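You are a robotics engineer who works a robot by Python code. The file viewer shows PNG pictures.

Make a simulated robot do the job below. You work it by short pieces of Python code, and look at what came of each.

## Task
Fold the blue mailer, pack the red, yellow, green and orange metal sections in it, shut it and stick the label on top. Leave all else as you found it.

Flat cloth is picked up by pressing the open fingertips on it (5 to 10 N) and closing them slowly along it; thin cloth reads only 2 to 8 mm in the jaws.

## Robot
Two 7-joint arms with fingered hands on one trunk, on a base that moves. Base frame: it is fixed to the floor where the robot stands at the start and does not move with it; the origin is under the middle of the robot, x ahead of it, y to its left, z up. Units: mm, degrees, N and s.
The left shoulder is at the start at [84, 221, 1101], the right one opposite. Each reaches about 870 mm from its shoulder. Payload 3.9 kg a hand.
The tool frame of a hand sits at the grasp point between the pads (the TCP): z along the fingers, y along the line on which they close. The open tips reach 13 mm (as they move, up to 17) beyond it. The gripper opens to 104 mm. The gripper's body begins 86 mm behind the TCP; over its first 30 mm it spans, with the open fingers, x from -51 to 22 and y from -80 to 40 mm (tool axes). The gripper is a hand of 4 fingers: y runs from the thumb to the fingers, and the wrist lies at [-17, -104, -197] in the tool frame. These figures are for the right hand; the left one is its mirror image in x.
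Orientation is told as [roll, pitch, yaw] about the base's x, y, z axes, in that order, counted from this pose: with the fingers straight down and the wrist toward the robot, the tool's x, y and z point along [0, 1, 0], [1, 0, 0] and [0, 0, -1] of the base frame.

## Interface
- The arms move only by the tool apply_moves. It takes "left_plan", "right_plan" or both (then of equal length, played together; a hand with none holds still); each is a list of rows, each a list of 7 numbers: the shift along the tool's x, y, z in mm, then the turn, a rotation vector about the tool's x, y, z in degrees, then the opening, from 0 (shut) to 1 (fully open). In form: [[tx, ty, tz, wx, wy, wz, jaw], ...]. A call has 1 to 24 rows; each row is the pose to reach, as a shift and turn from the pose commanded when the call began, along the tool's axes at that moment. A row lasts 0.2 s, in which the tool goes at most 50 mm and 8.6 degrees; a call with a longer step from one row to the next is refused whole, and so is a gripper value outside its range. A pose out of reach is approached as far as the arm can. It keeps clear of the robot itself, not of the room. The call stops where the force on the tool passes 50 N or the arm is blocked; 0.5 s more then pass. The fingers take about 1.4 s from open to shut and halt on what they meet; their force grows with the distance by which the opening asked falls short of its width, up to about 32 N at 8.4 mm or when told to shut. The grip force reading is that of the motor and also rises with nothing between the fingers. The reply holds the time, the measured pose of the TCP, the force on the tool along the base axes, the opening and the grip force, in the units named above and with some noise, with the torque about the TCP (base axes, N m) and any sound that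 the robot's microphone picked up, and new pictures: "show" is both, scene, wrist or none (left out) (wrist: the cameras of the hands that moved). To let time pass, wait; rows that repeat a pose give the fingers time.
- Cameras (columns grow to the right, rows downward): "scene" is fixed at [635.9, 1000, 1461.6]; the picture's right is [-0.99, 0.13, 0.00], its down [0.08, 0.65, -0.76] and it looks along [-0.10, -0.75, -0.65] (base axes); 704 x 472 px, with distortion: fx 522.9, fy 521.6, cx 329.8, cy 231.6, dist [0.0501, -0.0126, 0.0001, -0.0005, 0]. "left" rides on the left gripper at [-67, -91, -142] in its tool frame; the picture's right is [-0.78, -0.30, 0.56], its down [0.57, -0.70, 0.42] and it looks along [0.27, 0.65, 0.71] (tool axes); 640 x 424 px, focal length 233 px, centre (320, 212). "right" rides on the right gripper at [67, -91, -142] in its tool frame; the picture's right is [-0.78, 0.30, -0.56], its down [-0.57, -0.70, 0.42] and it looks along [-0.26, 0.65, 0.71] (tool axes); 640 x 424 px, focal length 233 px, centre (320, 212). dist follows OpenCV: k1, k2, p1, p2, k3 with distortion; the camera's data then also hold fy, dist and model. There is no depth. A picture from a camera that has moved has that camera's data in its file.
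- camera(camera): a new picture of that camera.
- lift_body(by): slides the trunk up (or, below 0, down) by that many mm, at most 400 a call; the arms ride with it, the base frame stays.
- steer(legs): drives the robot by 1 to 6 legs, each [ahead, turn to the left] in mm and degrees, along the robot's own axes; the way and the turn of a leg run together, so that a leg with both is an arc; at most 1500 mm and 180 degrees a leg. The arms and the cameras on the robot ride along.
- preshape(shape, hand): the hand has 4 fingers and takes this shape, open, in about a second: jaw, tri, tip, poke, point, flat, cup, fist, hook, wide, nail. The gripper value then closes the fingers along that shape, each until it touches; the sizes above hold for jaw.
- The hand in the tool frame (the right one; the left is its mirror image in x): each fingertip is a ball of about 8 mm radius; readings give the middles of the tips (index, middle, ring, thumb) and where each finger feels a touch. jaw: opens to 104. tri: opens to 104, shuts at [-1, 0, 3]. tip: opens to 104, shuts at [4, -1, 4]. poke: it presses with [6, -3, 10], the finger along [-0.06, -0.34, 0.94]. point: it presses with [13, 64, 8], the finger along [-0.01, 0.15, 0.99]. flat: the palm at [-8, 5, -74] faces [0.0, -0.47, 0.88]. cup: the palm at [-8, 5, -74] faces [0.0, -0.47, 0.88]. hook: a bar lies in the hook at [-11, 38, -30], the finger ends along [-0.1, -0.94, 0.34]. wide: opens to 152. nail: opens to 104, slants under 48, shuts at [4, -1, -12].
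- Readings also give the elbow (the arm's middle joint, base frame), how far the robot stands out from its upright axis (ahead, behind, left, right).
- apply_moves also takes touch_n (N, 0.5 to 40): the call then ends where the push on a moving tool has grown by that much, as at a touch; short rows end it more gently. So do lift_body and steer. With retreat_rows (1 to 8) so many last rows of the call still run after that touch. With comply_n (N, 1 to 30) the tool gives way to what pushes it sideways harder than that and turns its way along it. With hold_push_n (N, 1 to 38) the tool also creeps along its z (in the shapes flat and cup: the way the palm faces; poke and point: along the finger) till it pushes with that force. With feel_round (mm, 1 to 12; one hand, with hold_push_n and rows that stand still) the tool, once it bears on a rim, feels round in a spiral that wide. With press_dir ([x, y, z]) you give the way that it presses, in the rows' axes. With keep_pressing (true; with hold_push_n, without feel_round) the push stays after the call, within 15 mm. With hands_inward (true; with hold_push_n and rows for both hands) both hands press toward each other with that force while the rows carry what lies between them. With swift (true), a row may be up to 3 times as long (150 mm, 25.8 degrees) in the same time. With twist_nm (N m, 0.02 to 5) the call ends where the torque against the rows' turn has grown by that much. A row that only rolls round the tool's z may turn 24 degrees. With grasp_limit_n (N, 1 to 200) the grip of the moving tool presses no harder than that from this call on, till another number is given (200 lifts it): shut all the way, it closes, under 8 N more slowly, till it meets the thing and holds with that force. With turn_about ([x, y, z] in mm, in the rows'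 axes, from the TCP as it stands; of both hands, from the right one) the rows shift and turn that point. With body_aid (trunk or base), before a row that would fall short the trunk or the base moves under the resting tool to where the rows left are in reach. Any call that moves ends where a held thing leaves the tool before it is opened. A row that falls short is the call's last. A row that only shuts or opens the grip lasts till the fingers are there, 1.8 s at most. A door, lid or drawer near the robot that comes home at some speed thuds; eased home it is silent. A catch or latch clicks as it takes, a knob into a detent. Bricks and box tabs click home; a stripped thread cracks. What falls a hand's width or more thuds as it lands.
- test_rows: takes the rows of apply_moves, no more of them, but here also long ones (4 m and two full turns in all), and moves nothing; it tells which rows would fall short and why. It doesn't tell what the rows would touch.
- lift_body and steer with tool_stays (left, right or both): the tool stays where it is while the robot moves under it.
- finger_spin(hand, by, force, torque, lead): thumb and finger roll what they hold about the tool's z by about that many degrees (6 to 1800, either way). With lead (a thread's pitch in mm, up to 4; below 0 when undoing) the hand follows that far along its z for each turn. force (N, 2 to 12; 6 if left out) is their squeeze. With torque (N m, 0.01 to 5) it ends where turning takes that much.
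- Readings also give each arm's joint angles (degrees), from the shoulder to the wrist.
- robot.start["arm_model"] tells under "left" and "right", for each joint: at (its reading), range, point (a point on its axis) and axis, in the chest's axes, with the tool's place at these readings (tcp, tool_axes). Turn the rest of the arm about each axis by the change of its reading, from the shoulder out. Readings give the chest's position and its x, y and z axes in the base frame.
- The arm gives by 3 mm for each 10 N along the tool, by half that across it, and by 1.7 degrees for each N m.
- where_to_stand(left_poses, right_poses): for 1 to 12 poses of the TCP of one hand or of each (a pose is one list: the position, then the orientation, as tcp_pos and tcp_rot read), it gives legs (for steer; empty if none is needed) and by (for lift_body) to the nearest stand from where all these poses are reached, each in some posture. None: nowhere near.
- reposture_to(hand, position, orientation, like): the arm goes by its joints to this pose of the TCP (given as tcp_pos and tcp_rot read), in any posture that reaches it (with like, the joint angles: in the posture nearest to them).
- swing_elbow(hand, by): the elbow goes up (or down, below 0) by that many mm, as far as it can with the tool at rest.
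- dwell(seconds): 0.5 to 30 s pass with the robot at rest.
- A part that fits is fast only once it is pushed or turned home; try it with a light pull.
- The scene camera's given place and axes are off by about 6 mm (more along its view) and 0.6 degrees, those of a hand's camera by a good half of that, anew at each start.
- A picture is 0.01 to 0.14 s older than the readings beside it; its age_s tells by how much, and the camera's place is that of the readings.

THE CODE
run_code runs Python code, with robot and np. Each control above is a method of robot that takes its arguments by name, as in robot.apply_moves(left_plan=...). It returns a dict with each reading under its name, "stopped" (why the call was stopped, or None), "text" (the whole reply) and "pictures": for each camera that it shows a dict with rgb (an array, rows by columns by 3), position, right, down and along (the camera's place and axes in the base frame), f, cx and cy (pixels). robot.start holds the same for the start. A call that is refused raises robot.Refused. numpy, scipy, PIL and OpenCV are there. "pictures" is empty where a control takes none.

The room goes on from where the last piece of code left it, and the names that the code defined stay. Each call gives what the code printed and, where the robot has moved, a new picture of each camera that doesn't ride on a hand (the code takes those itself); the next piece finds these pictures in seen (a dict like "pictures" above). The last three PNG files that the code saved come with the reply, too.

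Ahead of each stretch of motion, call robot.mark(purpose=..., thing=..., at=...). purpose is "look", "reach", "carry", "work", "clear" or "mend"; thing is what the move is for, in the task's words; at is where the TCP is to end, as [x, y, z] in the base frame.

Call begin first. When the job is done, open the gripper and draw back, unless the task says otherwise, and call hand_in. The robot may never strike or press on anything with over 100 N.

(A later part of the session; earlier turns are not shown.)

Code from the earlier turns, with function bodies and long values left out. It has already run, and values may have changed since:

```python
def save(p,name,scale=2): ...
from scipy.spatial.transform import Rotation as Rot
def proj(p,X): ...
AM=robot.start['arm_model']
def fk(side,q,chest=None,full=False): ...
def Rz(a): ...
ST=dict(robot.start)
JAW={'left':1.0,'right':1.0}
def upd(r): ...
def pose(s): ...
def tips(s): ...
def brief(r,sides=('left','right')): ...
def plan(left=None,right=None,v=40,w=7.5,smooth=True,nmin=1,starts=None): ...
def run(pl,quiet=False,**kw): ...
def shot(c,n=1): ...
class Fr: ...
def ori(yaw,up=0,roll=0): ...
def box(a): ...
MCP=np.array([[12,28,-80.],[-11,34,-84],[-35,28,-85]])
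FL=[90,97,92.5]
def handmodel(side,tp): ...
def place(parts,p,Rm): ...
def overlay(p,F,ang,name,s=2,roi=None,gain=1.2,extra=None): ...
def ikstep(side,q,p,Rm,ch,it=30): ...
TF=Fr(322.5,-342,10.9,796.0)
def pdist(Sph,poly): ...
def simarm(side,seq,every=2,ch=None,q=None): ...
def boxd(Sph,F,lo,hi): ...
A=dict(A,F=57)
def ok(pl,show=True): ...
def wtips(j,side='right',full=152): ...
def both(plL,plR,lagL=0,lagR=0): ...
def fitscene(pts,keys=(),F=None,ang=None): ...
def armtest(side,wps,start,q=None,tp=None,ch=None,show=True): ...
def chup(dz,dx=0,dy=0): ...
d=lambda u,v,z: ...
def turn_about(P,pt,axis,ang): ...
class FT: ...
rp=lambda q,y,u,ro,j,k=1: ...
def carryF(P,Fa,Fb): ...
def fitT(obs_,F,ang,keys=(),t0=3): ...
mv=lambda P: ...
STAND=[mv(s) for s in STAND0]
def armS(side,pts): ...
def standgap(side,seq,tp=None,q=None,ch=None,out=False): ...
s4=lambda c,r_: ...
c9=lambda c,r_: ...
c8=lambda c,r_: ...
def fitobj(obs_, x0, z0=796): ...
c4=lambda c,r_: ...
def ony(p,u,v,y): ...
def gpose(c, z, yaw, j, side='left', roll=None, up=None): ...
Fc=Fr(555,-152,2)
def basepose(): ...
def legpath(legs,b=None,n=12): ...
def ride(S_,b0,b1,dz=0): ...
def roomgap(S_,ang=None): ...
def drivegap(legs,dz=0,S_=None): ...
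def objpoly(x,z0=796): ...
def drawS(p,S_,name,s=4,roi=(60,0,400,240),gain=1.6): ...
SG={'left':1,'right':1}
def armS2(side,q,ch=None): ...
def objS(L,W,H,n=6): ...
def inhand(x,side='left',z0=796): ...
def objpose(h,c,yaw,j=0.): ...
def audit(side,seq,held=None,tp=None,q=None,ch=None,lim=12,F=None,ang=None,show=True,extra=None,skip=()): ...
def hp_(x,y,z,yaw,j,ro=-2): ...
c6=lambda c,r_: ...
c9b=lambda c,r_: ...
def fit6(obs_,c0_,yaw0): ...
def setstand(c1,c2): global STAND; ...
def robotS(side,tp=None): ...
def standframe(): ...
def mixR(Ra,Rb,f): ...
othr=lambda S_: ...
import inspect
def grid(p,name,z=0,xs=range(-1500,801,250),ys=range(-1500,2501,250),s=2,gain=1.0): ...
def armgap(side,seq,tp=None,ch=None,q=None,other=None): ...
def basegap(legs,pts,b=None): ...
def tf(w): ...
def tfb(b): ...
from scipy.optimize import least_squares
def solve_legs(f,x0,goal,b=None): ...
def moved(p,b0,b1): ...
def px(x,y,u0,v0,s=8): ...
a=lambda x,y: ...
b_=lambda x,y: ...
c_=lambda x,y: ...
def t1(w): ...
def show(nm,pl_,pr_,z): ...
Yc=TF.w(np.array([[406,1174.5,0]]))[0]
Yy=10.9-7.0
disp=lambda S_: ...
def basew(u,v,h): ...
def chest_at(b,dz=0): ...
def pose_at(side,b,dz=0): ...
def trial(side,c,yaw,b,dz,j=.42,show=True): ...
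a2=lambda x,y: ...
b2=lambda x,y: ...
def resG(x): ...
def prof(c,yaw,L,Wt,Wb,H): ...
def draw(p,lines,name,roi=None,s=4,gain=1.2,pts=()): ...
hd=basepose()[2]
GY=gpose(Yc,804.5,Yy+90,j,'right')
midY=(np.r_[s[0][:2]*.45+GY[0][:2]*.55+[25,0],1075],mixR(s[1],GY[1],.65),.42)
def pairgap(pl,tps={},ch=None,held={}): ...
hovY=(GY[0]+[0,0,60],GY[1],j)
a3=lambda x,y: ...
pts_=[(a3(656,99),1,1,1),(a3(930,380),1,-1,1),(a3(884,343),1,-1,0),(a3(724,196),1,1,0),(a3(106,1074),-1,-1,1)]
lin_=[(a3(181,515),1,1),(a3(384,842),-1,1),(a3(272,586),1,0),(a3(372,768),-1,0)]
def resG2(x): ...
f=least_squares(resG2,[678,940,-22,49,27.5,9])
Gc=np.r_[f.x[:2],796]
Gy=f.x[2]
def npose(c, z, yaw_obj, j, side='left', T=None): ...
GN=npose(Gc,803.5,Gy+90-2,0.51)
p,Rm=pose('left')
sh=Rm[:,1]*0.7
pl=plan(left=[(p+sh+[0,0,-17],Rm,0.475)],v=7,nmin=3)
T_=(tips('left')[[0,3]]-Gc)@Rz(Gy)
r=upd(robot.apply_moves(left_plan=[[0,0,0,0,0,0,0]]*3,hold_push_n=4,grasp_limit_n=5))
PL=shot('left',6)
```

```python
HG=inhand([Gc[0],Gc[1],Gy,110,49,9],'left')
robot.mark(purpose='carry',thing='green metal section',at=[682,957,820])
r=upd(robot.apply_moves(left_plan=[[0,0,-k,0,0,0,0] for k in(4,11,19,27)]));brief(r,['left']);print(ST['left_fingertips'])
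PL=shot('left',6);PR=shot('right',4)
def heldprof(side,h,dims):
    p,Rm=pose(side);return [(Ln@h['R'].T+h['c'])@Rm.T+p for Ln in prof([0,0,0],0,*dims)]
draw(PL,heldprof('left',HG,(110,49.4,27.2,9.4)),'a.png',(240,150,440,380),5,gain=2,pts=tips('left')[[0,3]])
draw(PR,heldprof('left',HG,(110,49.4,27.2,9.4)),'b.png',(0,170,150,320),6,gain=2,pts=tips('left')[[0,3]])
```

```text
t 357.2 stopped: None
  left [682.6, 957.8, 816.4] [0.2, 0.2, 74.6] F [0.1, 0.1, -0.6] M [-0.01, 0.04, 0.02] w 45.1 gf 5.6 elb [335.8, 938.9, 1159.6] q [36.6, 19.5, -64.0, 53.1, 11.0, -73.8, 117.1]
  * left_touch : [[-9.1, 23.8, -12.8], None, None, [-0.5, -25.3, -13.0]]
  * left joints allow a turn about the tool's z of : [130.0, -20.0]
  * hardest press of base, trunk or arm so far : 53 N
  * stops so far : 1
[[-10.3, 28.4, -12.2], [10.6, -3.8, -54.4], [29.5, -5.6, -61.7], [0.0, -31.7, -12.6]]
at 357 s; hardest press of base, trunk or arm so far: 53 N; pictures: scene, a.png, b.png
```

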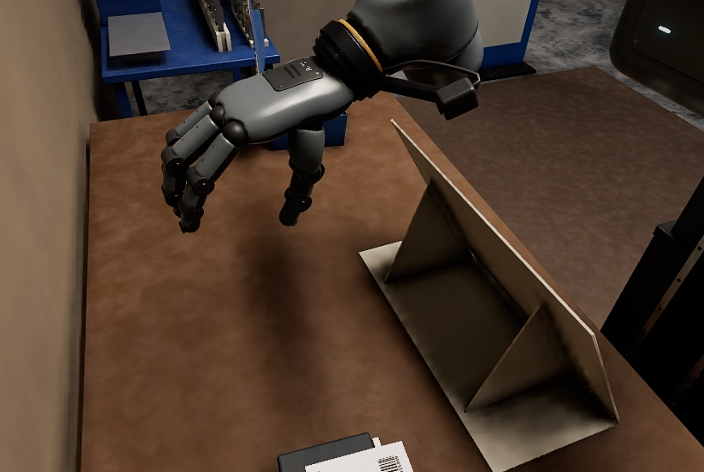

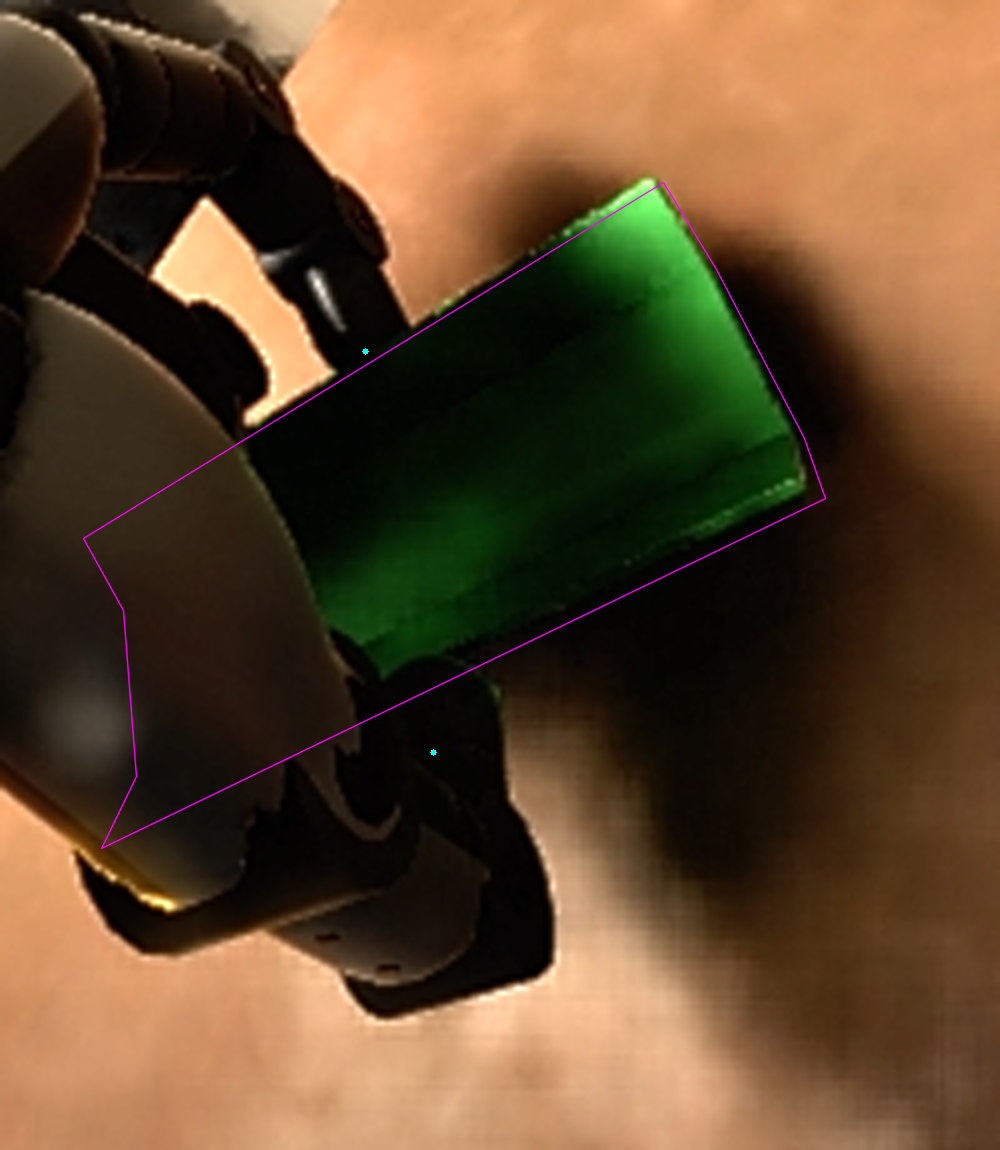

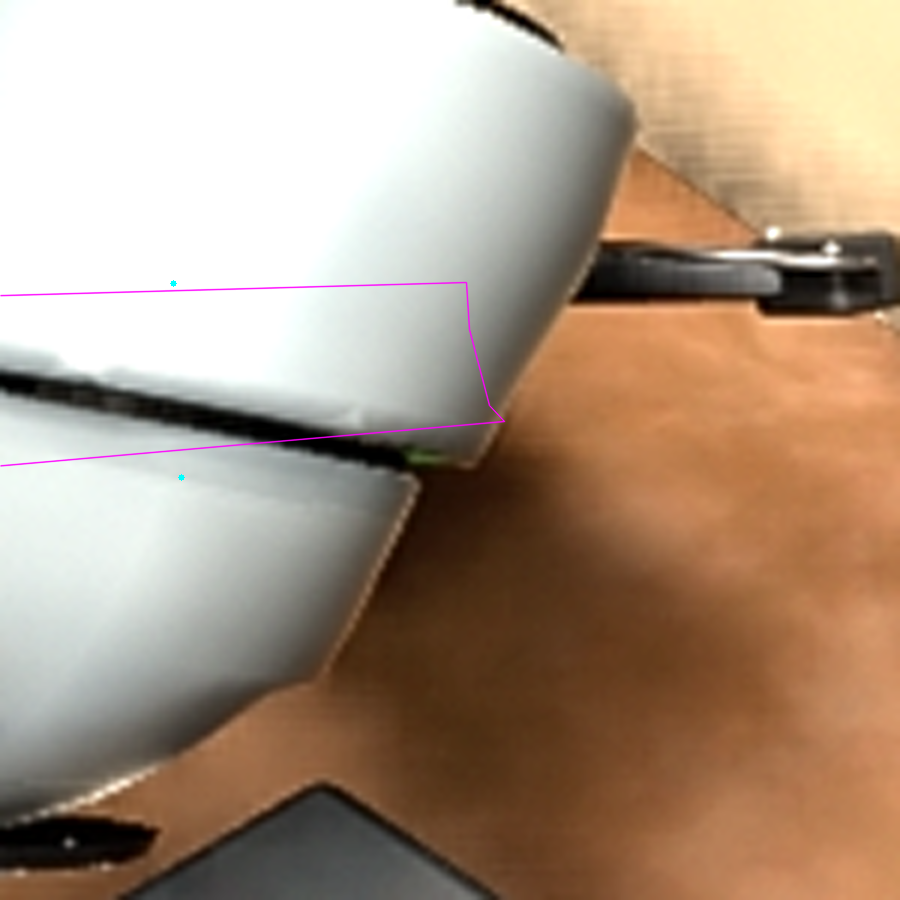

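```python
pL,RL=pose('left')
TL=(TF.w(np.array([[520,1262,345]]))[0],ori(hd+4,8),0)
plL=plan(left=[(pL+[-3,0,40],RL,0),(np.r_[(pL[:2]*.55+TL[0][:2]*.45),1010],mixR(RL,TL[1],.5),0),TL],v=32)
j=0.37
plR=plan(right=[midY,(GY[0]+[8,-10,150],GY[1],j),hovY],v=38);pl=both(plL,plR,lagR=5)
g=pairgap(pl,{'left':ST['left_fingertips']},held={'left':HG});print(len(plL['left']),len(pl['left']),g)
bl,_=audit('left',pl['left'],HG,ST['left_fingertips'],extra={'disp':disp},lim=80);br,_=audit('right',pl['right'],extra={'disp':disp},lim=80)
assert ok(pl) and min(g)>40 and br['stand'][0]>55
robot.mark(purpose='reach',thing='yellow metal section (left hand lifts the green one)',at=GY[0].round().tolist())
r=run(pl);print(tips('right').round(1),ST['left_fingertips'])
S_=robotS('right');print('stand gap',min(pdist(S_,P_).min() for P_ in STAND))
PL=shot('left',6);PR=shot('right',6)
save(PL,'l.png',2);draw(PR,prof(Yc,Yy,110,38.5,38.5,10),'b.png',(150,130,430,424),4,pts=tips('right'))
```

```text
14 22 [207, 200, 188, 179, 179, 180, 163, 142, 123, 111, 107, 114, 115, 100, 86, 70, 68, 80, 94, 101, 109, 115]
{'stand': (148, 'fore', 0), 'table': (24, 'index', 0), 'disp': (68, 'fore', 0)} e 0 q [ 20.  86. -38. 135.  30. -60.  74.] elb [ 157. 1136. 1352.]
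{'stand': (77, 'fore', 21), 'table': (59, 'middle', 21), 'disp': (36, 'thumb', 21)} e 0 q [  64.   14. -104.   82.   54.  -22.   21.] elb [ 524.  485. 1245.]
t 361.8 stopped: None
  left [593.6, 994.2, 1141.5] [0.0, -8.2, 17.7] F [0.7, -0.9, -0.7] M [-0.01, -0.06, -0.03] w 45.2 gf 5.1 elb [158.8, 1136.1, 1360.3] q [20.8, 87.0, -40.1, 135.1, 29.2, -58.6, 76.2]
  right [493.5, 888.1, 867.1] [3.8, 0.8, 93.5] F [-0.1, 0.1, 0.4] M [-0.02, -0.01, -0.01] w 56.1 gf 0.0 elb [525.9, 490.2, 1243.5] q [63.3, 12.7, -104.4, 80.1, 53.5, -21.8, 22.0]
  * left_touch : [[-8.8, 23.2, -12.9], None, None, [-0.9, -25.1, -13.2]]
  * left joints allow a turn about the tool's z of : [240.0, -100.0]
  * right joints allow a turn about the tool's z of : [80.0, 0.0]
  * hardest press of base, trunk or arm so far : 53 N
  * stops so far : 1
[[481.3 921.9 862.6]
 [502.6 924.6 861.3]
 [524.1 926.2 864.4]
 [495.  850.9 865. ]] [[-10.3, 28.4, -12.2], [10.6, -3.8, -54.4], [29.5, -5.6, -61.7], [0.0, -31.7, -12.6]]
stand gap 87.55191518393703
at 362 s; hardest press of base, trunk or arm so far: 53 N; pictures: scene, l.png, b.png
```

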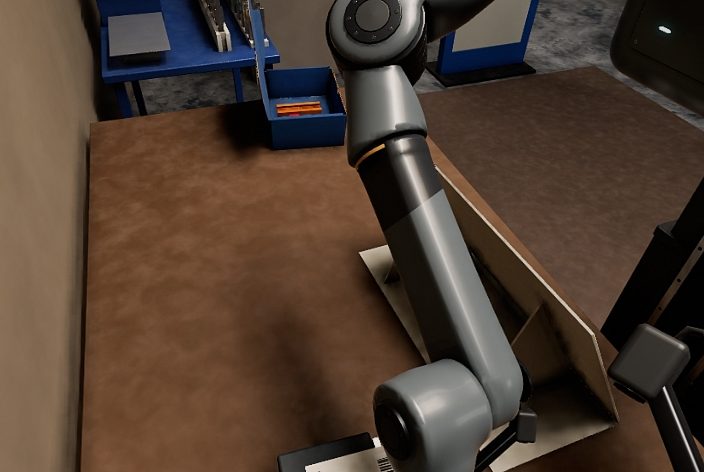

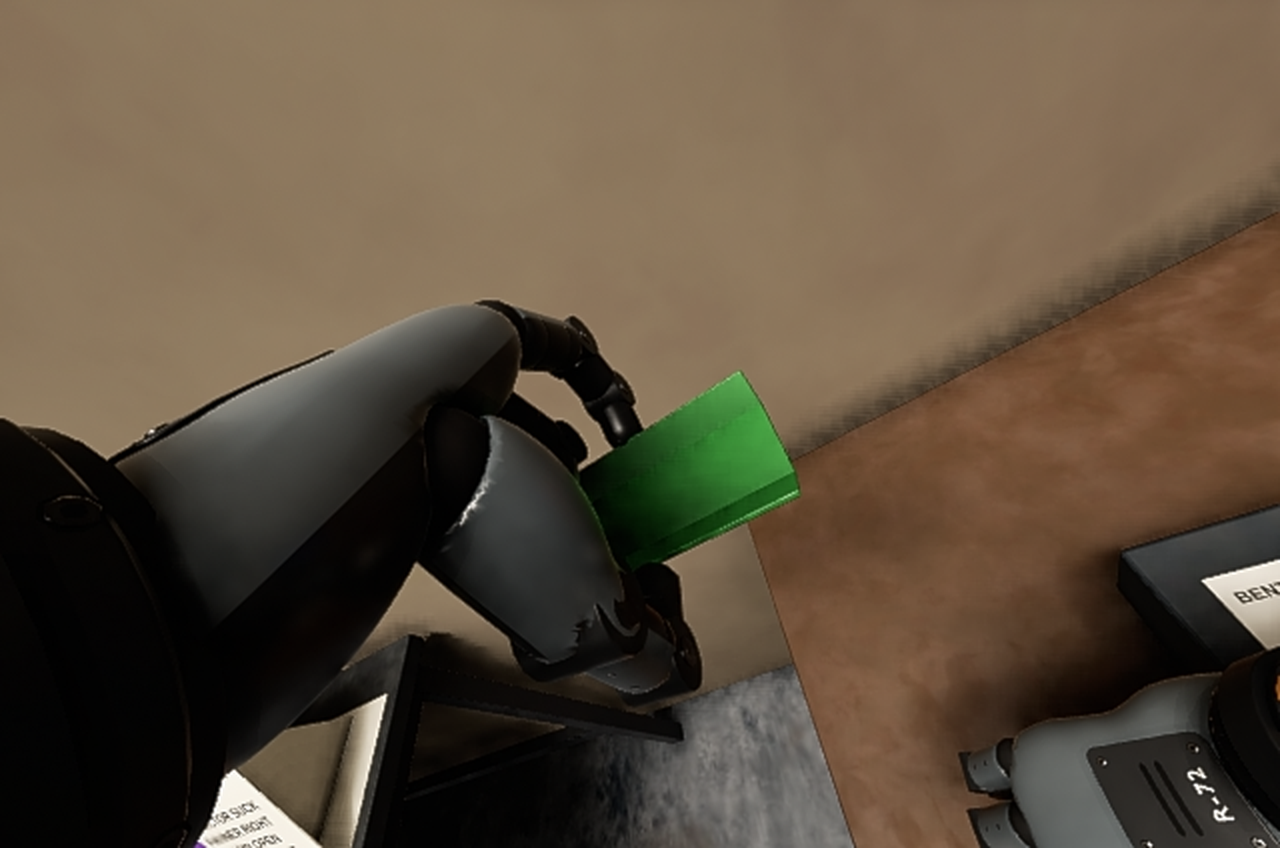

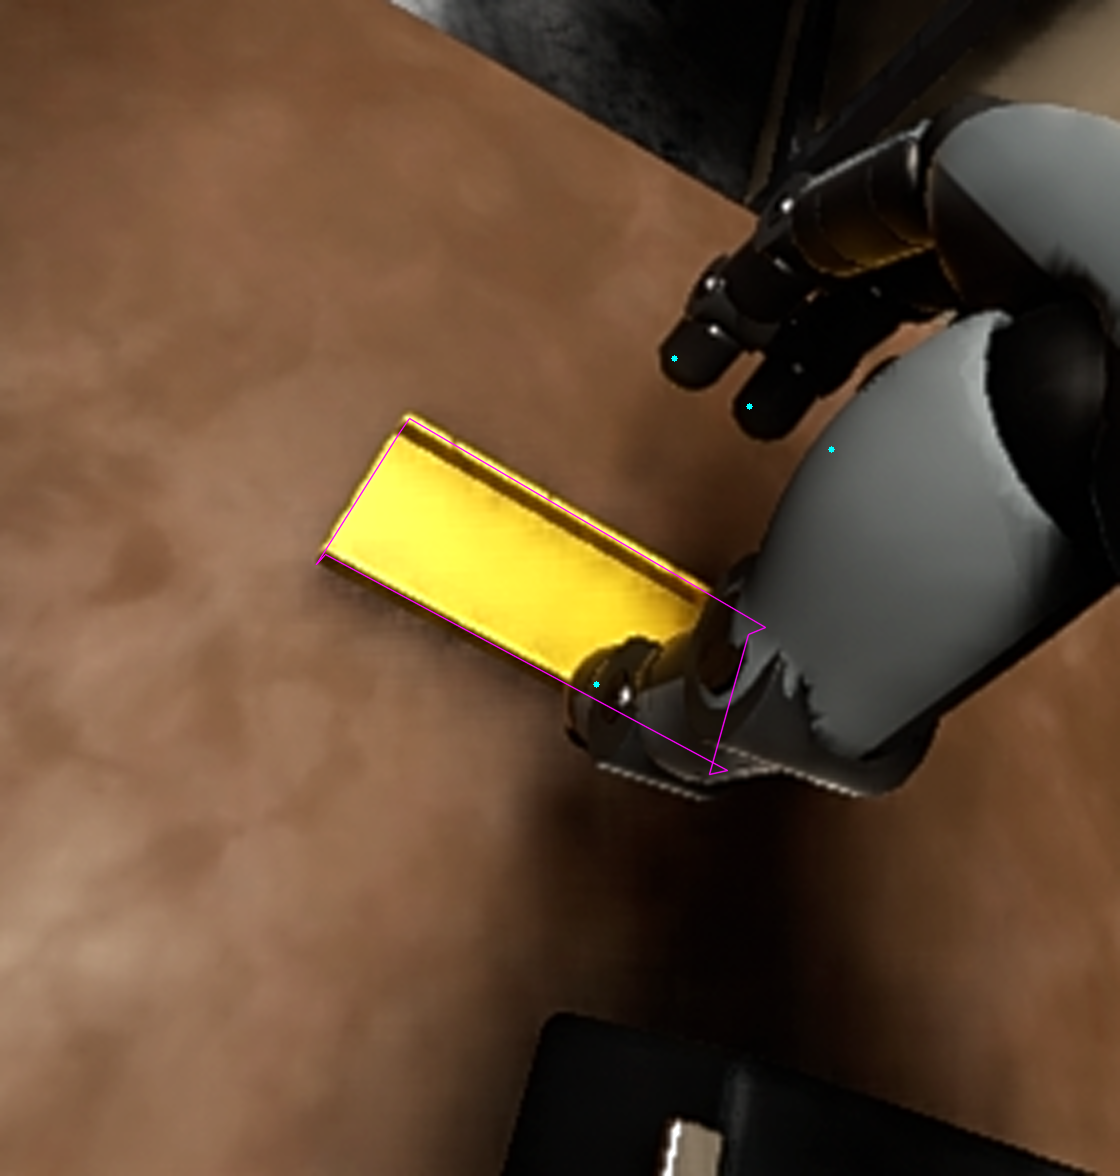

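```python
p,Rm=pose('right');R1=ori(93.8,1.0,5.0);T=np.array(ST['right_fingertips'])
zz=(T@R1.T)[:,2];print(zz.round(1));p1=np.r_[p[:2]+[0,0.5],803.4-zz[[0,3]].mean()]
pl=plan(right=[(p1,R1,0.37)],v=22,nmin=4);br,_=audit('right',pl['right'],extra={'disp':disp},lim=80);assert ok(pl) and br['stand'][0]>50
r=run(pl);assert not r['stopped'];T_=(tips('right')-Yc)@Rz(Yy);print(T_.round(1))
if T_[[0,3],2].max()>8.8:
    r=upd(robot.apply_moves(right_plan=[[0,0,0,0,0,0,.37]]*3,hold_push_n=4));T_=(tips('right')-Yc)@Rz(Yy);print(T_.round(1),r['right_ft_force'])
assert T_[[0,3],2].max()<9.3
r=upd(robot.apply_moves(right_plan=[[0,0,0,0,0,0,0]]*4,grasp_limit_n=12));JAW['right']=0;brief(r,['right']);print(((tips('right')-Yc)@Rz(Yy)).round(1),ST['right_fingertips'])
PR=shot('right',6);draw(PR,prof(Yc,Yy,110,38.5,38.5,10),'b.png',(200,130,430,380),4,pts=tips('right'))
```

```text
[-3.2 -4.9 -2.2 -3.3]
{'stand': (71, 'fore', 4), 'table': (-2, 'middle', 4), 'disp': (26, 'thumb', 3)} e 0 q [  60.    6. -110.   67.   62.  -12.   14.] elb [ 501.  512. 1221.]
t 363.1 stopped: None
  right [492.3, 887.9, 806.9] [5.0, -1.4, 94.1] F [1.0, 0.0, 3.4] M [-0.01, -0.07, -0.02] w 55.8 gf 0.1 elb [500.9, 512.9, 1218.7] q [60.1, 5.2, -110.5, 66.1, 64.4, -11.5, 12.1]
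  * left_touch : [[-9.1, 24.4, -12.9], None, None, [-1.1, -25.1, -12.9]]
  * right_touch : [None, [-16.7, 34.1, 12.8], None, [-6.4, -40.2, 12.6]]
  * right joints allow a turn about the tool's z of : [0.0, 0.0]
  * hardest press of base, trunk or arm so far : 53 N
  * stops so far : 1
[[-17.1  34.8   7.9]
 [  4.3  36.4   6.3]
 [ 25.9  36.7   8.9]
 [ -7.5 -36.8   7.4]]
t 364.4 stopped: None
  right [492.7, 887.4, 807.0] [5.0, -1.1, 94.0] F [0.2, -0.7, 5.5] M [-0.11, -0.01, 0.01] w 33.5 gf 1.1 elb [500.9, 512.9, 1218.7] q [60.2, 5.2, -110.5, 66.2, 64.3, -11.8, 12.2]
  * left_mean force : [0.18, 0.05, -0.36]
  * left_touch : [[-8.8, 24.4, -12.1], None, None, [-1.3, -24.6, -13.7]]
  * right_mean force : [-0.25, -0.72, 4.69]
  * right_touch : [[9.3, 13.6, 4.0], [-13.8, 17.4, 8.7], [-30.5, 13.6, 0.0], [-2.7, -30.9, 9.7]]
  * right joints allow a turn about the tool's z of : [0.0, 0.0]
  * hardest press of base, trunk or arm so far : 53 N
  * stops so far : 1
[[-16.   21.    9. ]
 [  4.2  21.6   5.7]
 [ 24.5  21.    7.8]
 [ -6.6 -31.1   7.8]] [[9.3, 21.2, 3.2], [-11.1, 21.7, 4.8], [-31.1, 21.1, 0.9], [0.0, -30.9, 2.6]]
at 364 s; hardest press of base, trunk or arm so far: 53 N; pictures: scene, b.png
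```

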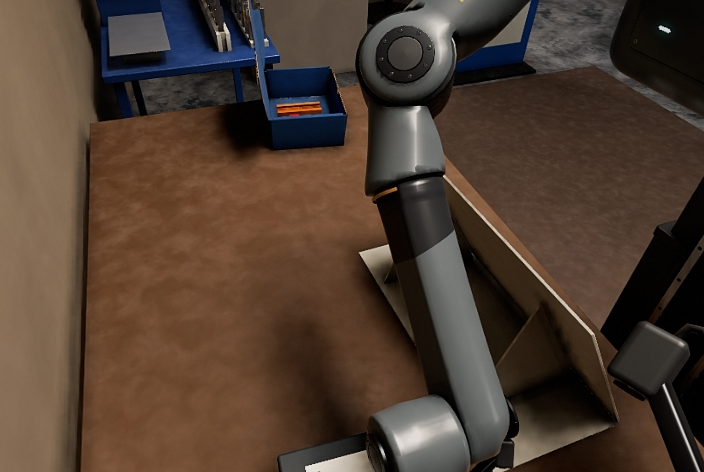

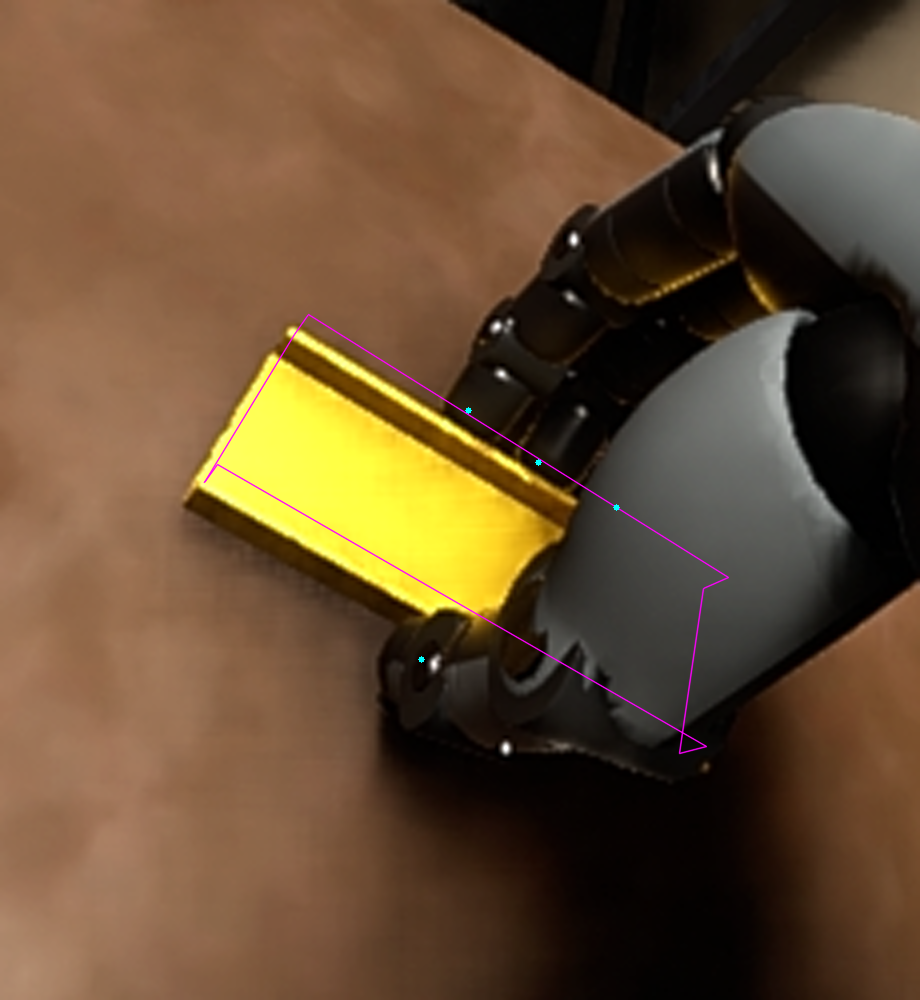

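```python
Yc2=Yc+Rz(Yy)@[-1,-5,0];HY=inhand([Yc2[0],Yc2[1],Yy,110,38.5,10],'right')
p,Rm=pose('right');up_=Rm.T@[0,0,1]
robot.mark(purpose='carry',thing='yellow metal section',at=[660,660,1160])
r=upd(robot.apply_moves(right_plan=[[*(up_*k),0,0,0,0] for k in(2,8,18,32)]));brief(r,['right']);print(ST['right_fingertips'])
PR=shot('right',6);draw(PR,heldprof('right',HY,(110,38.5,38.5,10)),'b.png',(200,130,430,380),4,pts=tips('right'));PRd=PR;save(PR,'r.png',2)
```

```text
t 365.7 stopped: None
  right [494.2, 887.5, 838.3] [5.1, -1.2, 94.0] F [0.4, 0.0, -0.5] M [-0.01, 0.01, -0.02] w 30.7 gf 12.7 elb [512.3, 495.0, 1229.5] q [61.2, 9.9, -106.5, 73.8, 58.6, -16.0, 16.3]
  * left_touch : [[-8.6, 24.1, -12.8], None, None, [-0.9, -25.0, -13.0]]
  * right_touch : [[8.8, 15.2, 4.2], [-10.4, 15.4, 3.0], [-30.6, 14.6, 0.6], [-0.6, -23.3, 3.1]]
  * right joints allow a turn about the tool's z of : [70.0, 0.0]
  * hardest press of base, trunk or arm so far : 53 N
  * stops so far : 1
[[9.3, 21.2, 3.2], [-11.1, 21.7, 4.8], [-30.8, 20.7, 0.8], [0.1, -29.4, 3.2]]
at 366 s; hardest press of base, trunk or arm so far: 53 N; pictures: scene, b.png, r.png
```

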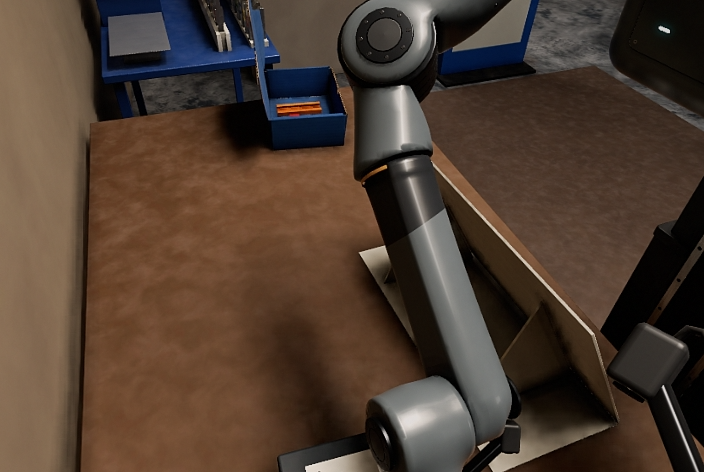

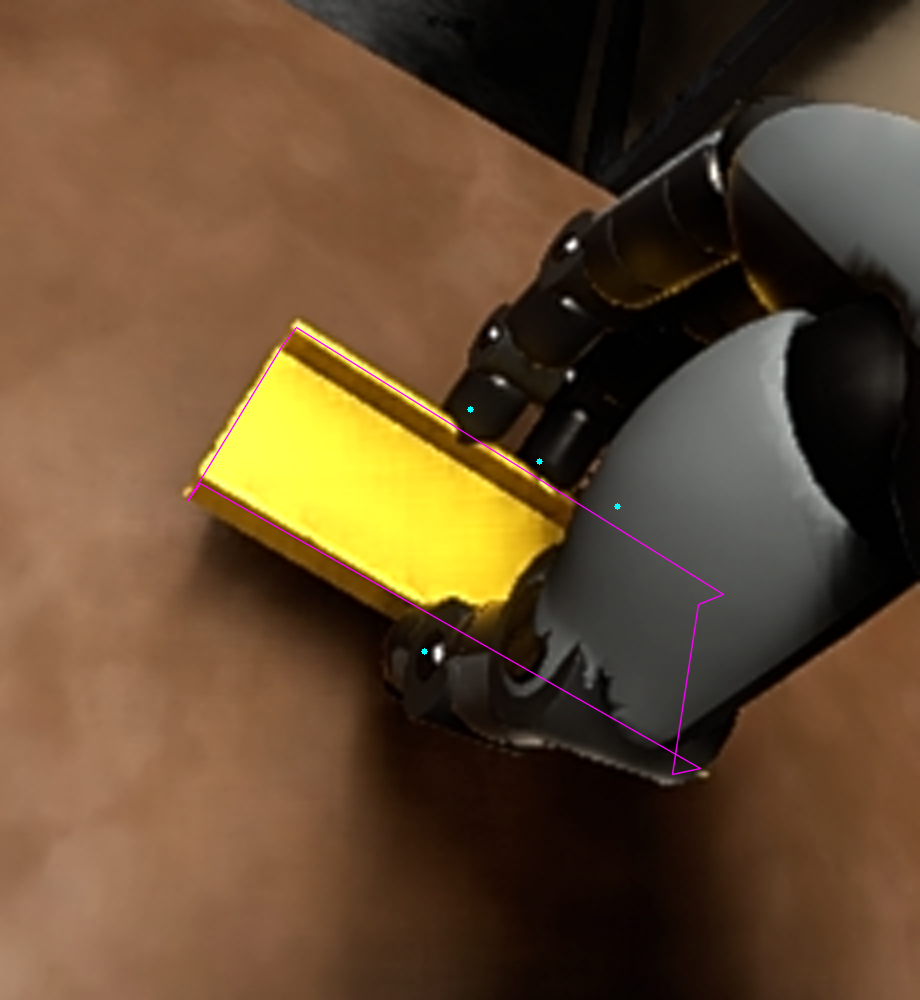

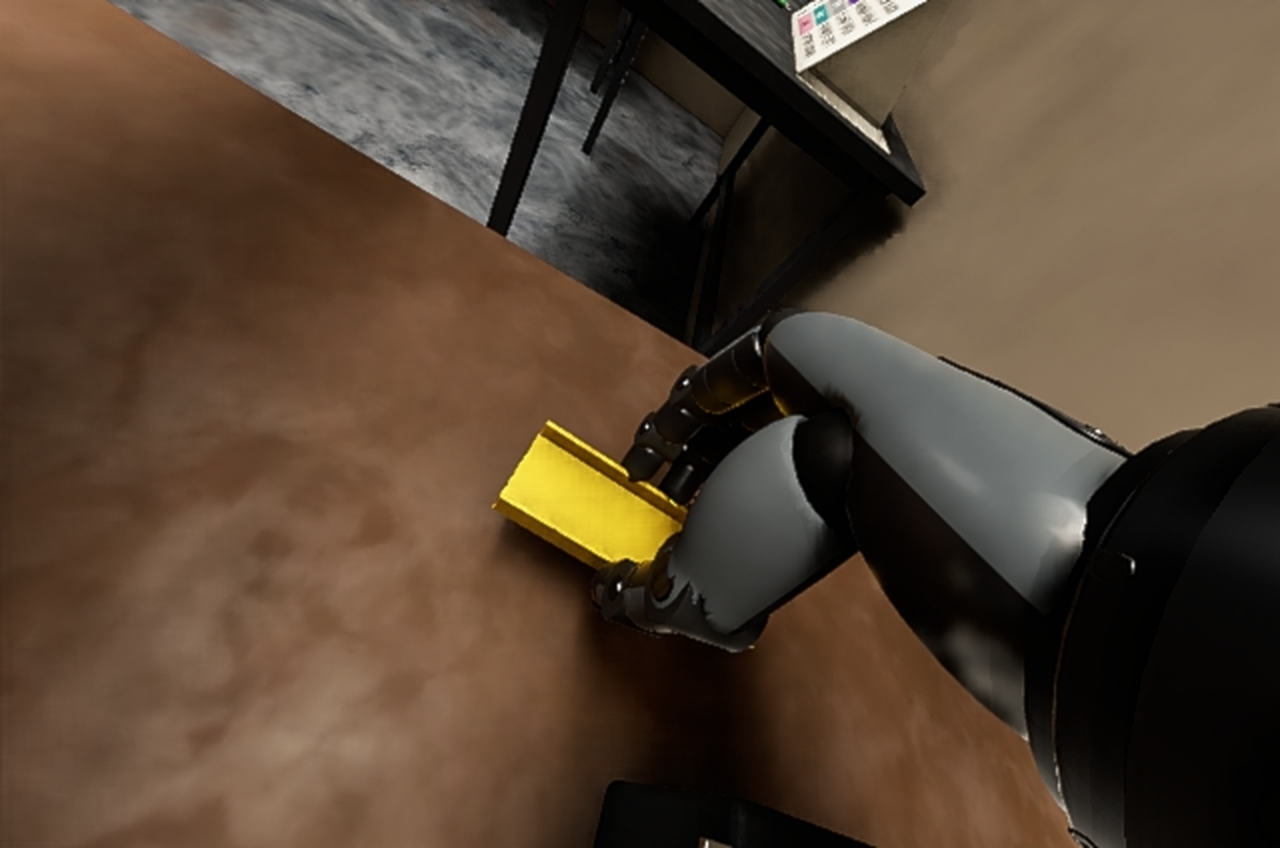

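```python
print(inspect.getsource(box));print(A);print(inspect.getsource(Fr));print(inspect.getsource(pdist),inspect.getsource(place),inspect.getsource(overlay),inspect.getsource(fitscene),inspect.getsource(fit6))
print(MCP,FL,SG)
for k in('dL','lid','T','F','iL'):print(k,box(A)[k].round(1).tolist())
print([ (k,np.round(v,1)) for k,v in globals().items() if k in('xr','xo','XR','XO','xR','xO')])
```

```text
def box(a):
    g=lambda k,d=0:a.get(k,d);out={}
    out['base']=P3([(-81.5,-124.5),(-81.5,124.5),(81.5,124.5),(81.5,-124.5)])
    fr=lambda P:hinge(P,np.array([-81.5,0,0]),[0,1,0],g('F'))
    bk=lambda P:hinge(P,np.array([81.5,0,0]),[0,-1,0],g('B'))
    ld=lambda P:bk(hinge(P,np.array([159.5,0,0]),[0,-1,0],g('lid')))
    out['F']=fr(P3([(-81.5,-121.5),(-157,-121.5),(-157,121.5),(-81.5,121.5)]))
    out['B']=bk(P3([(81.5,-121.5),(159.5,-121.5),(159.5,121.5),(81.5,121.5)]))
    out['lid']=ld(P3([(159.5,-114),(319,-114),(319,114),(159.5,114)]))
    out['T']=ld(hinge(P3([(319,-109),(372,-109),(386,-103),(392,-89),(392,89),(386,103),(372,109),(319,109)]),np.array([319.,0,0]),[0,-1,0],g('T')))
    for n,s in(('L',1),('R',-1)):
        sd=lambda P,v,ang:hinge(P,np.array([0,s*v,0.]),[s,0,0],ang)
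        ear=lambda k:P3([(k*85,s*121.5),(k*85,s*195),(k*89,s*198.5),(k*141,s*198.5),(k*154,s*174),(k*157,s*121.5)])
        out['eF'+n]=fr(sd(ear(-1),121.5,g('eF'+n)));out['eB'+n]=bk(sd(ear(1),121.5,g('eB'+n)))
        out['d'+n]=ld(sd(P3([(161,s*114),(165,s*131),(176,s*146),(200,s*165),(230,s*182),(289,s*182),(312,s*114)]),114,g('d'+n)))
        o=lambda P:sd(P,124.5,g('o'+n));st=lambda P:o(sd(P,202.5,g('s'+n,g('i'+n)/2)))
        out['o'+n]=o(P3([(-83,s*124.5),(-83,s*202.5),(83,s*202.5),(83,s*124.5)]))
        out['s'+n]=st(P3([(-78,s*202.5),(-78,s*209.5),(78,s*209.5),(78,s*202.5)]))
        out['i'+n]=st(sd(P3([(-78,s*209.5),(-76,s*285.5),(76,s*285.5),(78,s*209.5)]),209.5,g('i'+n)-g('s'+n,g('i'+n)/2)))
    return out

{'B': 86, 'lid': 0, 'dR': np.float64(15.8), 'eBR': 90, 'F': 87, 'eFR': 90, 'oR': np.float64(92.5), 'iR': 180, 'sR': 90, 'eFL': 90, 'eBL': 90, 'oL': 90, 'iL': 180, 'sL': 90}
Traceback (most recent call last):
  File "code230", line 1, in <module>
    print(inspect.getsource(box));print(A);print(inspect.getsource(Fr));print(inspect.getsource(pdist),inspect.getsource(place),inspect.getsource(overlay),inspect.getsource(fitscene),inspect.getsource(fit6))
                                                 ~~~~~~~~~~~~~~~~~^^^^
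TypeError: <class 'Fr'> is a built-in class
at 366 s; hardest press of base, trunk or arm so far: 53 N; pictures: none, as the robot has not moved
```

```python
print(MCP,FL,SG,Fc.__dict__)
for k in('dL','lid','T','F','iL'):print(k,box(A)[k].round(1).tolist())
```

```text
[[ 12.  28. -80.]
 [-11.  34. -84.]
 [-35.  28. -85.]] [90, 97, 92.5] {'left': 1, 'right': -1} {'o': array([ 555. , -152. ,  797.8]), 'th': 2, 'R': array([[ 1., -0.,  0.],
       [ 0.,  1.,  0.],
       [ 0.,  0.,  1.]])}
dL [[87.0, 114.0, 79.3], [87.3, 131.0, 83.3], [88.1, 146.0, 94.3], [89.8, 165.0, 118.2], [91.9, 182.0, 148.1], [96.0, 182.0, 207.0], [97.6, 114.0, 229.9]]
lid [[86.9, -114.0, 77.8], [98.1, -114.0, 236.9], [98.1, 114.0, 236.9], [86.9, 114.0, 77.8]]
T [[98.1, -109.0, 236.9], [101.8, -109.0, 289.8], [102.7, -103.0, 303.8], [103.2, -89.0, 309.7], [103.2, 89.0, 309.7], [102.7, 103.0, 303.8], [101.8, 109.0, 289.8], [98.1, 109.0, 236.9]]
F [[-81.5, -121.5, 0.0], [-85.5, -121.5, 75.4], [-85.5, 121.5, 75.4], [-81.5, 121.5, 0.0]]
iL [[-78.0, 117.5, 78.0], [-76.0, 117.5, 2.0], [76.0, 117.5, 2.0], [78.0, 117.5, 78.0]]
at 366 s; hardest press of base, trunk or arm so far: 53 N; pictures: none, as the robot has not moved
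```

```python
def unit(v): v=np.array(v,float);return v/np.linalg.norm(v)
def lidframe(ang,F=None):
    F=F or Fc;L=F.w(box(ang)['lid']);h=(L[0]+L[3])/2;s=unit(L[1]-L[0]);v=unit(L[3]-L[0]);return h,s,v,np.cross(v,s)  # hinge middle, along, left, outer normal
def flapframe(side,ang,F=None):
    h,s,v,n=lidframe(ang,F);sg=SG[side];al=np.radians(ang.get('dL' if side=='left' else 'dR',0))
    dd=sg*v*np.cos(al)-n*np.sin(al);nn=n*np.cos(al)+sg*v*np.sin(al);return h+sg*114*v,s,dd,nn
def fpinch(side,ang,gam=35,lam=0,s=130,dp=28,j=0,off=0,back=0,F=None):
    o,sv,dd,nn=flapframe(side,ang,F);g=np.radians(gam);l=np.radians(lam)
    z=-(sv*np.cos(g)+dd*np.sin(g));z2=z*np.cos(l)-nn*np.sin(l);y2=nn*np.cos(l)+z*np.sin(l);Rm=np.c_[np.cross(y2,z2),y2,z2]
    return (o+sv*s+dd*dp+nn*off-z*back-Rm@[0,0,3.],Rm,j)
def AA(**k): a=dict(A);a.update(k);return a
print(lidframe(A))
def qsolve(side,P,q0,ch):
    p0,R0_=fk(side,q0,ch);q=q0
    for f in np.linspace(0,1,14)[1:]: q,e,pts=ikstep(side,q,p0+(P[0]-p0)*f,mixR(R0_,P[1],f),ch)
    return q,e,pts
def bodyS(side,P,q,ch,tp=None):
    H=place(handmodel(side,wtips(P[2],side) if tp is None else tp),P[0],P[1]);H.update(armS2(side,q,ch));return H
def sgap(A_,B_): return (np.linalg.norm(A_[:,None,:3]-B_[None,:,:3],axis=2)-A_[:,None,3]-B_[None,:,3]).min()
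def simclose(b,dz,gam,lam,steps,T=42,verbose=True):
    ch=chest_at(b,dz);q={'left':np.array([35.9,69.8,-60.5,133.3,7.5,-68.9,85.0]),'right':np.array([35.9,69.8,-60.5,133.3,7.5,-68.9,85.0])}
    for al,be in steps:
        an=AA(dL=al,dR=al,lid=be+4,T=T);B={k:Fc.w(v) for k,v in box(an).items() if k in('F','lid','T','oL','oR','iL','iR')};H={};txt=''
        for s in q:
            P=fpinch(s,an,gam,lam*np.clip((al-30)/60,0,1),j=.02);q[s],e,pts=qsolve(s,P,q[s],ch);H[s]=bodyS(s,P,q[s],ch)
            w=min(((pdist(S_,v).min(),hk,k) for hk,S_ in H[s].items() for k,v in B.items()));al_=np.concatenate(list(H[s].values()))
            if s=='left': txt+=f" L q{q[s].round().astype(int).tolist()} e{e:.0f} elb{pts[3].round().astype(int).tolist()} box {w[0]:.0f} {w[1]}-{w[2]} stand {min(pdist(al_,P_).min() for P_ in STAND):.0f} table {boxd(al_,TF,[0,0,-40],[760,1330,0]):.0f}"
        g=min((sgap(H['left'][a],H['right'][b2]),a,b2) for a in H['left'] for b2 in H['right'])
        print(al,be,txt,'| arms %.0f %s %s'%g)
steps=[(0,-4),(30,-4),(60,0),(96,5),(96,30),(96,57)]
for b,dz,gam,lam in[((50,-168,2),0,35,22),((50,-168,2),0,45,28)]:
    print(b,dz,gam,lam);simclose(np.array(b,float),dz,gam,lam,steps)
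```

```text
(array([ 641.9, -149. ,  875.6]), array([0.1, 0. , 1. ]), array([-0.,  1.,  0.]), array([ 1. ,  0. , -0.1]))
(50, -168, 2) 0 35 22
0 -4  L q[38, 63, -64, 103, 49, -26, 73] e0 elb[264, 294, 1277] box 16 index-lid stand 162 table 186 | arms 256 index index
30 -4  L q[20, 51, -51, 111, 8, -54, 111] e0 elb[221, 266, 1198] box 16 index-lid stand 175 table 188 | arms 184 cam cam
60 0  L q[16, 40, -50, 113, -3, -75, 130] e0 elb[211, 226, 1156] box 15 index-lid stand 201 table 185 | arms 136 cam cam
96 5  L q[13, 24, -50, 107, -16, -90, 155] e0 elb[201, 157, 1115] box 12 thumb-T stand 231 table 179 | arms 2 fore fore
96 30  L q[-16, 11, -40, 98, -69, -56, 172] e2 elb[51, 91, 1094] box 12 thumb-T stand 292 table 142 | arms 37 fore fore
96 57  L q[-3, 23, -59, 70, -91, -75, 172] e196 elb[113, 149, 1100] box 7 ring-oL stand 248 table 17 | arms 60 wrist wrist
(50, -168, 2) 0 45 28
0 -4  L q[41, 66, -71, 101, 59, -12, 72] e0 elb[268, 298, 1292] box 17 index-lid stand 152 table 181 | arms 258 index index
30 -4  L q[9, 45, -41, 109, 3, -44, 109] e0 elb[177, 248, 1163] box 17 index-lid stand 190 table 183 | arms 231 cam cam
60 0  L q[3, 32, -39, 112, -13, -60, 125] e0 elb[151, 196, 1122] box 15 index-lid stand 229 table 181 | arms 171 fore fore
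96 5  L q[-2, 15, -40, 106, -34, -70, 149] e0 elb[126, 118, 1092] box 13 index-lid stand 287 table 174 | arms 30 fore fore
96 30  L q[-20, 10, -33, 93, -90, -41, 172] e71 elb[31, 86, 1098] box 13 index-lid stand 286 table 117 | arms 90 wr wr
96 57  L q[6, 26, -70, 61, -91, -85, 172] e239 elb[155, 161, 1106] box 7 ring-oL stand 208 table -11 | arms 100 wrist wrist
at 366 s; hardest press of base, trunk or arm so far: 53 N; pictures: none, as the robot has not moved
```

```python
RG=np.array(AM['left']['range'])
def jac(side,q,ch):
    t,Rt,pts,axs=fk(side,q,ch,True);return t,Rt,pts,np.r_[np.cross(axs,t-pts).T,200*axs.T]
def ikfree(side,q,p,Rm,ch,it=40,centre=0.0):
    q=np.array(q,float);mid=RG.mean(1);half=(RG[:,1]-RG[:,0])/2
    for i in range(it):
        t,Rt,pts,J=jac(side,q,ch);e=np.r_[p-t,200*Rot.from_matrix(Rm@Rt.T).as_rotvec()]
        dq=np.degrees(J.T@np.linalg.solve(J@J.T+50*np.eye(6),e*min(1,60/max(np.linalg.norm(e),1e-6))))
        if centre and i<it-4:
            nv=np.linalg.svd(J)[2][-1];x=(q-mid)/half;g=np.sign(x)*np.abs(x)**7/half;dq-=nv*np.clip(centre*(nv@g),-3,3)
        elif np.linalg.norm(e)<.2: break
        q+=dq
    return q,np.linalg.norm(e),pts
def margin(q): return np.minimum(q-RG[:,0],RG[:,1]-q)
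def sweep(b,dz,gam,lam,steps,side='left',fn=None,q=None):
    ch=chest_at(np.array(b,float),dz);q=np.array([35.9,69.8,-60.5,133.3,7.5,-68.9,85.0]) if q is None else q;out=[]
    for al,be in steps:
        an=AA(dL=al,dR=al,lid=be+4,T=42);P=(fn or fpinch)(side,an,gam,lam*np.clip((al-30)/60,0,1),j=.02)
        p0,R0_=fk(side,q,ch)
        for f in np.linspace(0,1,6)[1:]: q,e,pts=ikfree(side,q,p0+(P[0]-p0)*f,mixR(R0_,P[1],f),ch,it=12,centre=600)
        out.append((al,be,q.round().astype(int).tolist(),round(margin(q).min()),round(e),pts[3].round().astype(int).tolist()))
    return out
for b,dz,gam,lam in[((50,-168,2),0,35,22),((50,-168,2),-150,35,22),((-30,-170,2),-150,35,22),((-30,-170,2),-280,35,22)]:
    print(b,dz,gam,lam)
    for o in sweep(b,dz,gam,lam,steps): print('  ',o)
```

```text
(50, -168, 2) 0 35 22
   (0, -4, [37, 63, -64, 103, 49, -26, 73], 41, 0, [264, 293, 1276])
   (30, -4, [20, 50, -50, 111, 8, -55, 110], 33, 0, [218, 264, 1194])
   (60, 0, [13, 35, -46, 112, -5, -75, 126], 32, 0, [198, 209, 1140])
   (96, 5, [5, 11, -40, 105, -28, -86, 143], 29, 0, [161, 98, 1091])
   (96, 30, [-17, 9, -39, 98, -70, -54, 172], 0, 0, [46, 81, 1094])
   (96, 57, [-3, 19, -55, 68, -95, -74, 227], -55, 0, [111, 129, 1094])
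(50, -168, 2) -150 35 22
   (0, -4, [42, 73, -49, 117, 66, -42, 70], 27, 0, [256, 315, 1180])
   (30, -4, [36, 66, -48, 127, 30, -66, 114], 17, 0, [255, 304, 1140])
   (60, 0, [33, 53, -47, 130, 19, -91, 134], 14, 0, [272, 266, 1086])
   (96, 5, [27, 28, -45, 123, -3, -112, 151], 3, 0, [268, 168, 1000])
   (96, 30, [-6, 19, -47, 123, -52, -79, 154], 18, 0, [100, 131, 945])
   (96, 57, [-15, 23, -46, 102, -93, -64, 202], -30, 0, [50, 147, 956])
(-30, -170, 2) -150 35 22
   (0, -4, [52, 61, -52, 97, 74, -44, 58], 47, 0, [232, 274, 1170])
   (30, -4, [47, 59, -54, 110, 35, -61, 108], 34, 0, [223, 273, 1145])
   (60, 0, [45, 50, -52, 113, 25, -83, 132], 31, 0, [235, 245, 1111])
   (96, 5, [39, 31, -46, 109, 8, -104, 154], 11, 0, [239, 170, 1043])
   (96, 30, [9, 20, -44, 112, -40, -80, 157], 15, 0, [101, 138, 954])
   (96, 57, [-6, 16, -40, 93, -90, -58, 200], -28, 0, [23, 118, 942])
(-30, -170, 2) -280 35 22
   (0, -4, [61, 63, -43, 98, 81, -58, 58], 46, 0, [243, 274, 1081])
   (30, -4, [61, 65, -50, 113, 52, -70, 105], 31, 0, [239, 278, 1085])
   (60, 0, [65, 60, -53, 117, 47, -89, 134], 26, 0, [259, 259, 1083])
   (96, 5, [67, 50, -56, 117, 42, -108, 168], 4, 0, [291, 217, 1065])
   (96, 30, [35, 38, -52, 127, -14, -104, 163], 9, 0, [216, 205, 915])
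   (96, 57, [0, 22, -44, 114, -71, -67, 177], -5, 0, [56, 146, 820])
at 366 s; hardest press of base, trunk or arm so far: 53 N; pictures: none, as the robot has not moved
```

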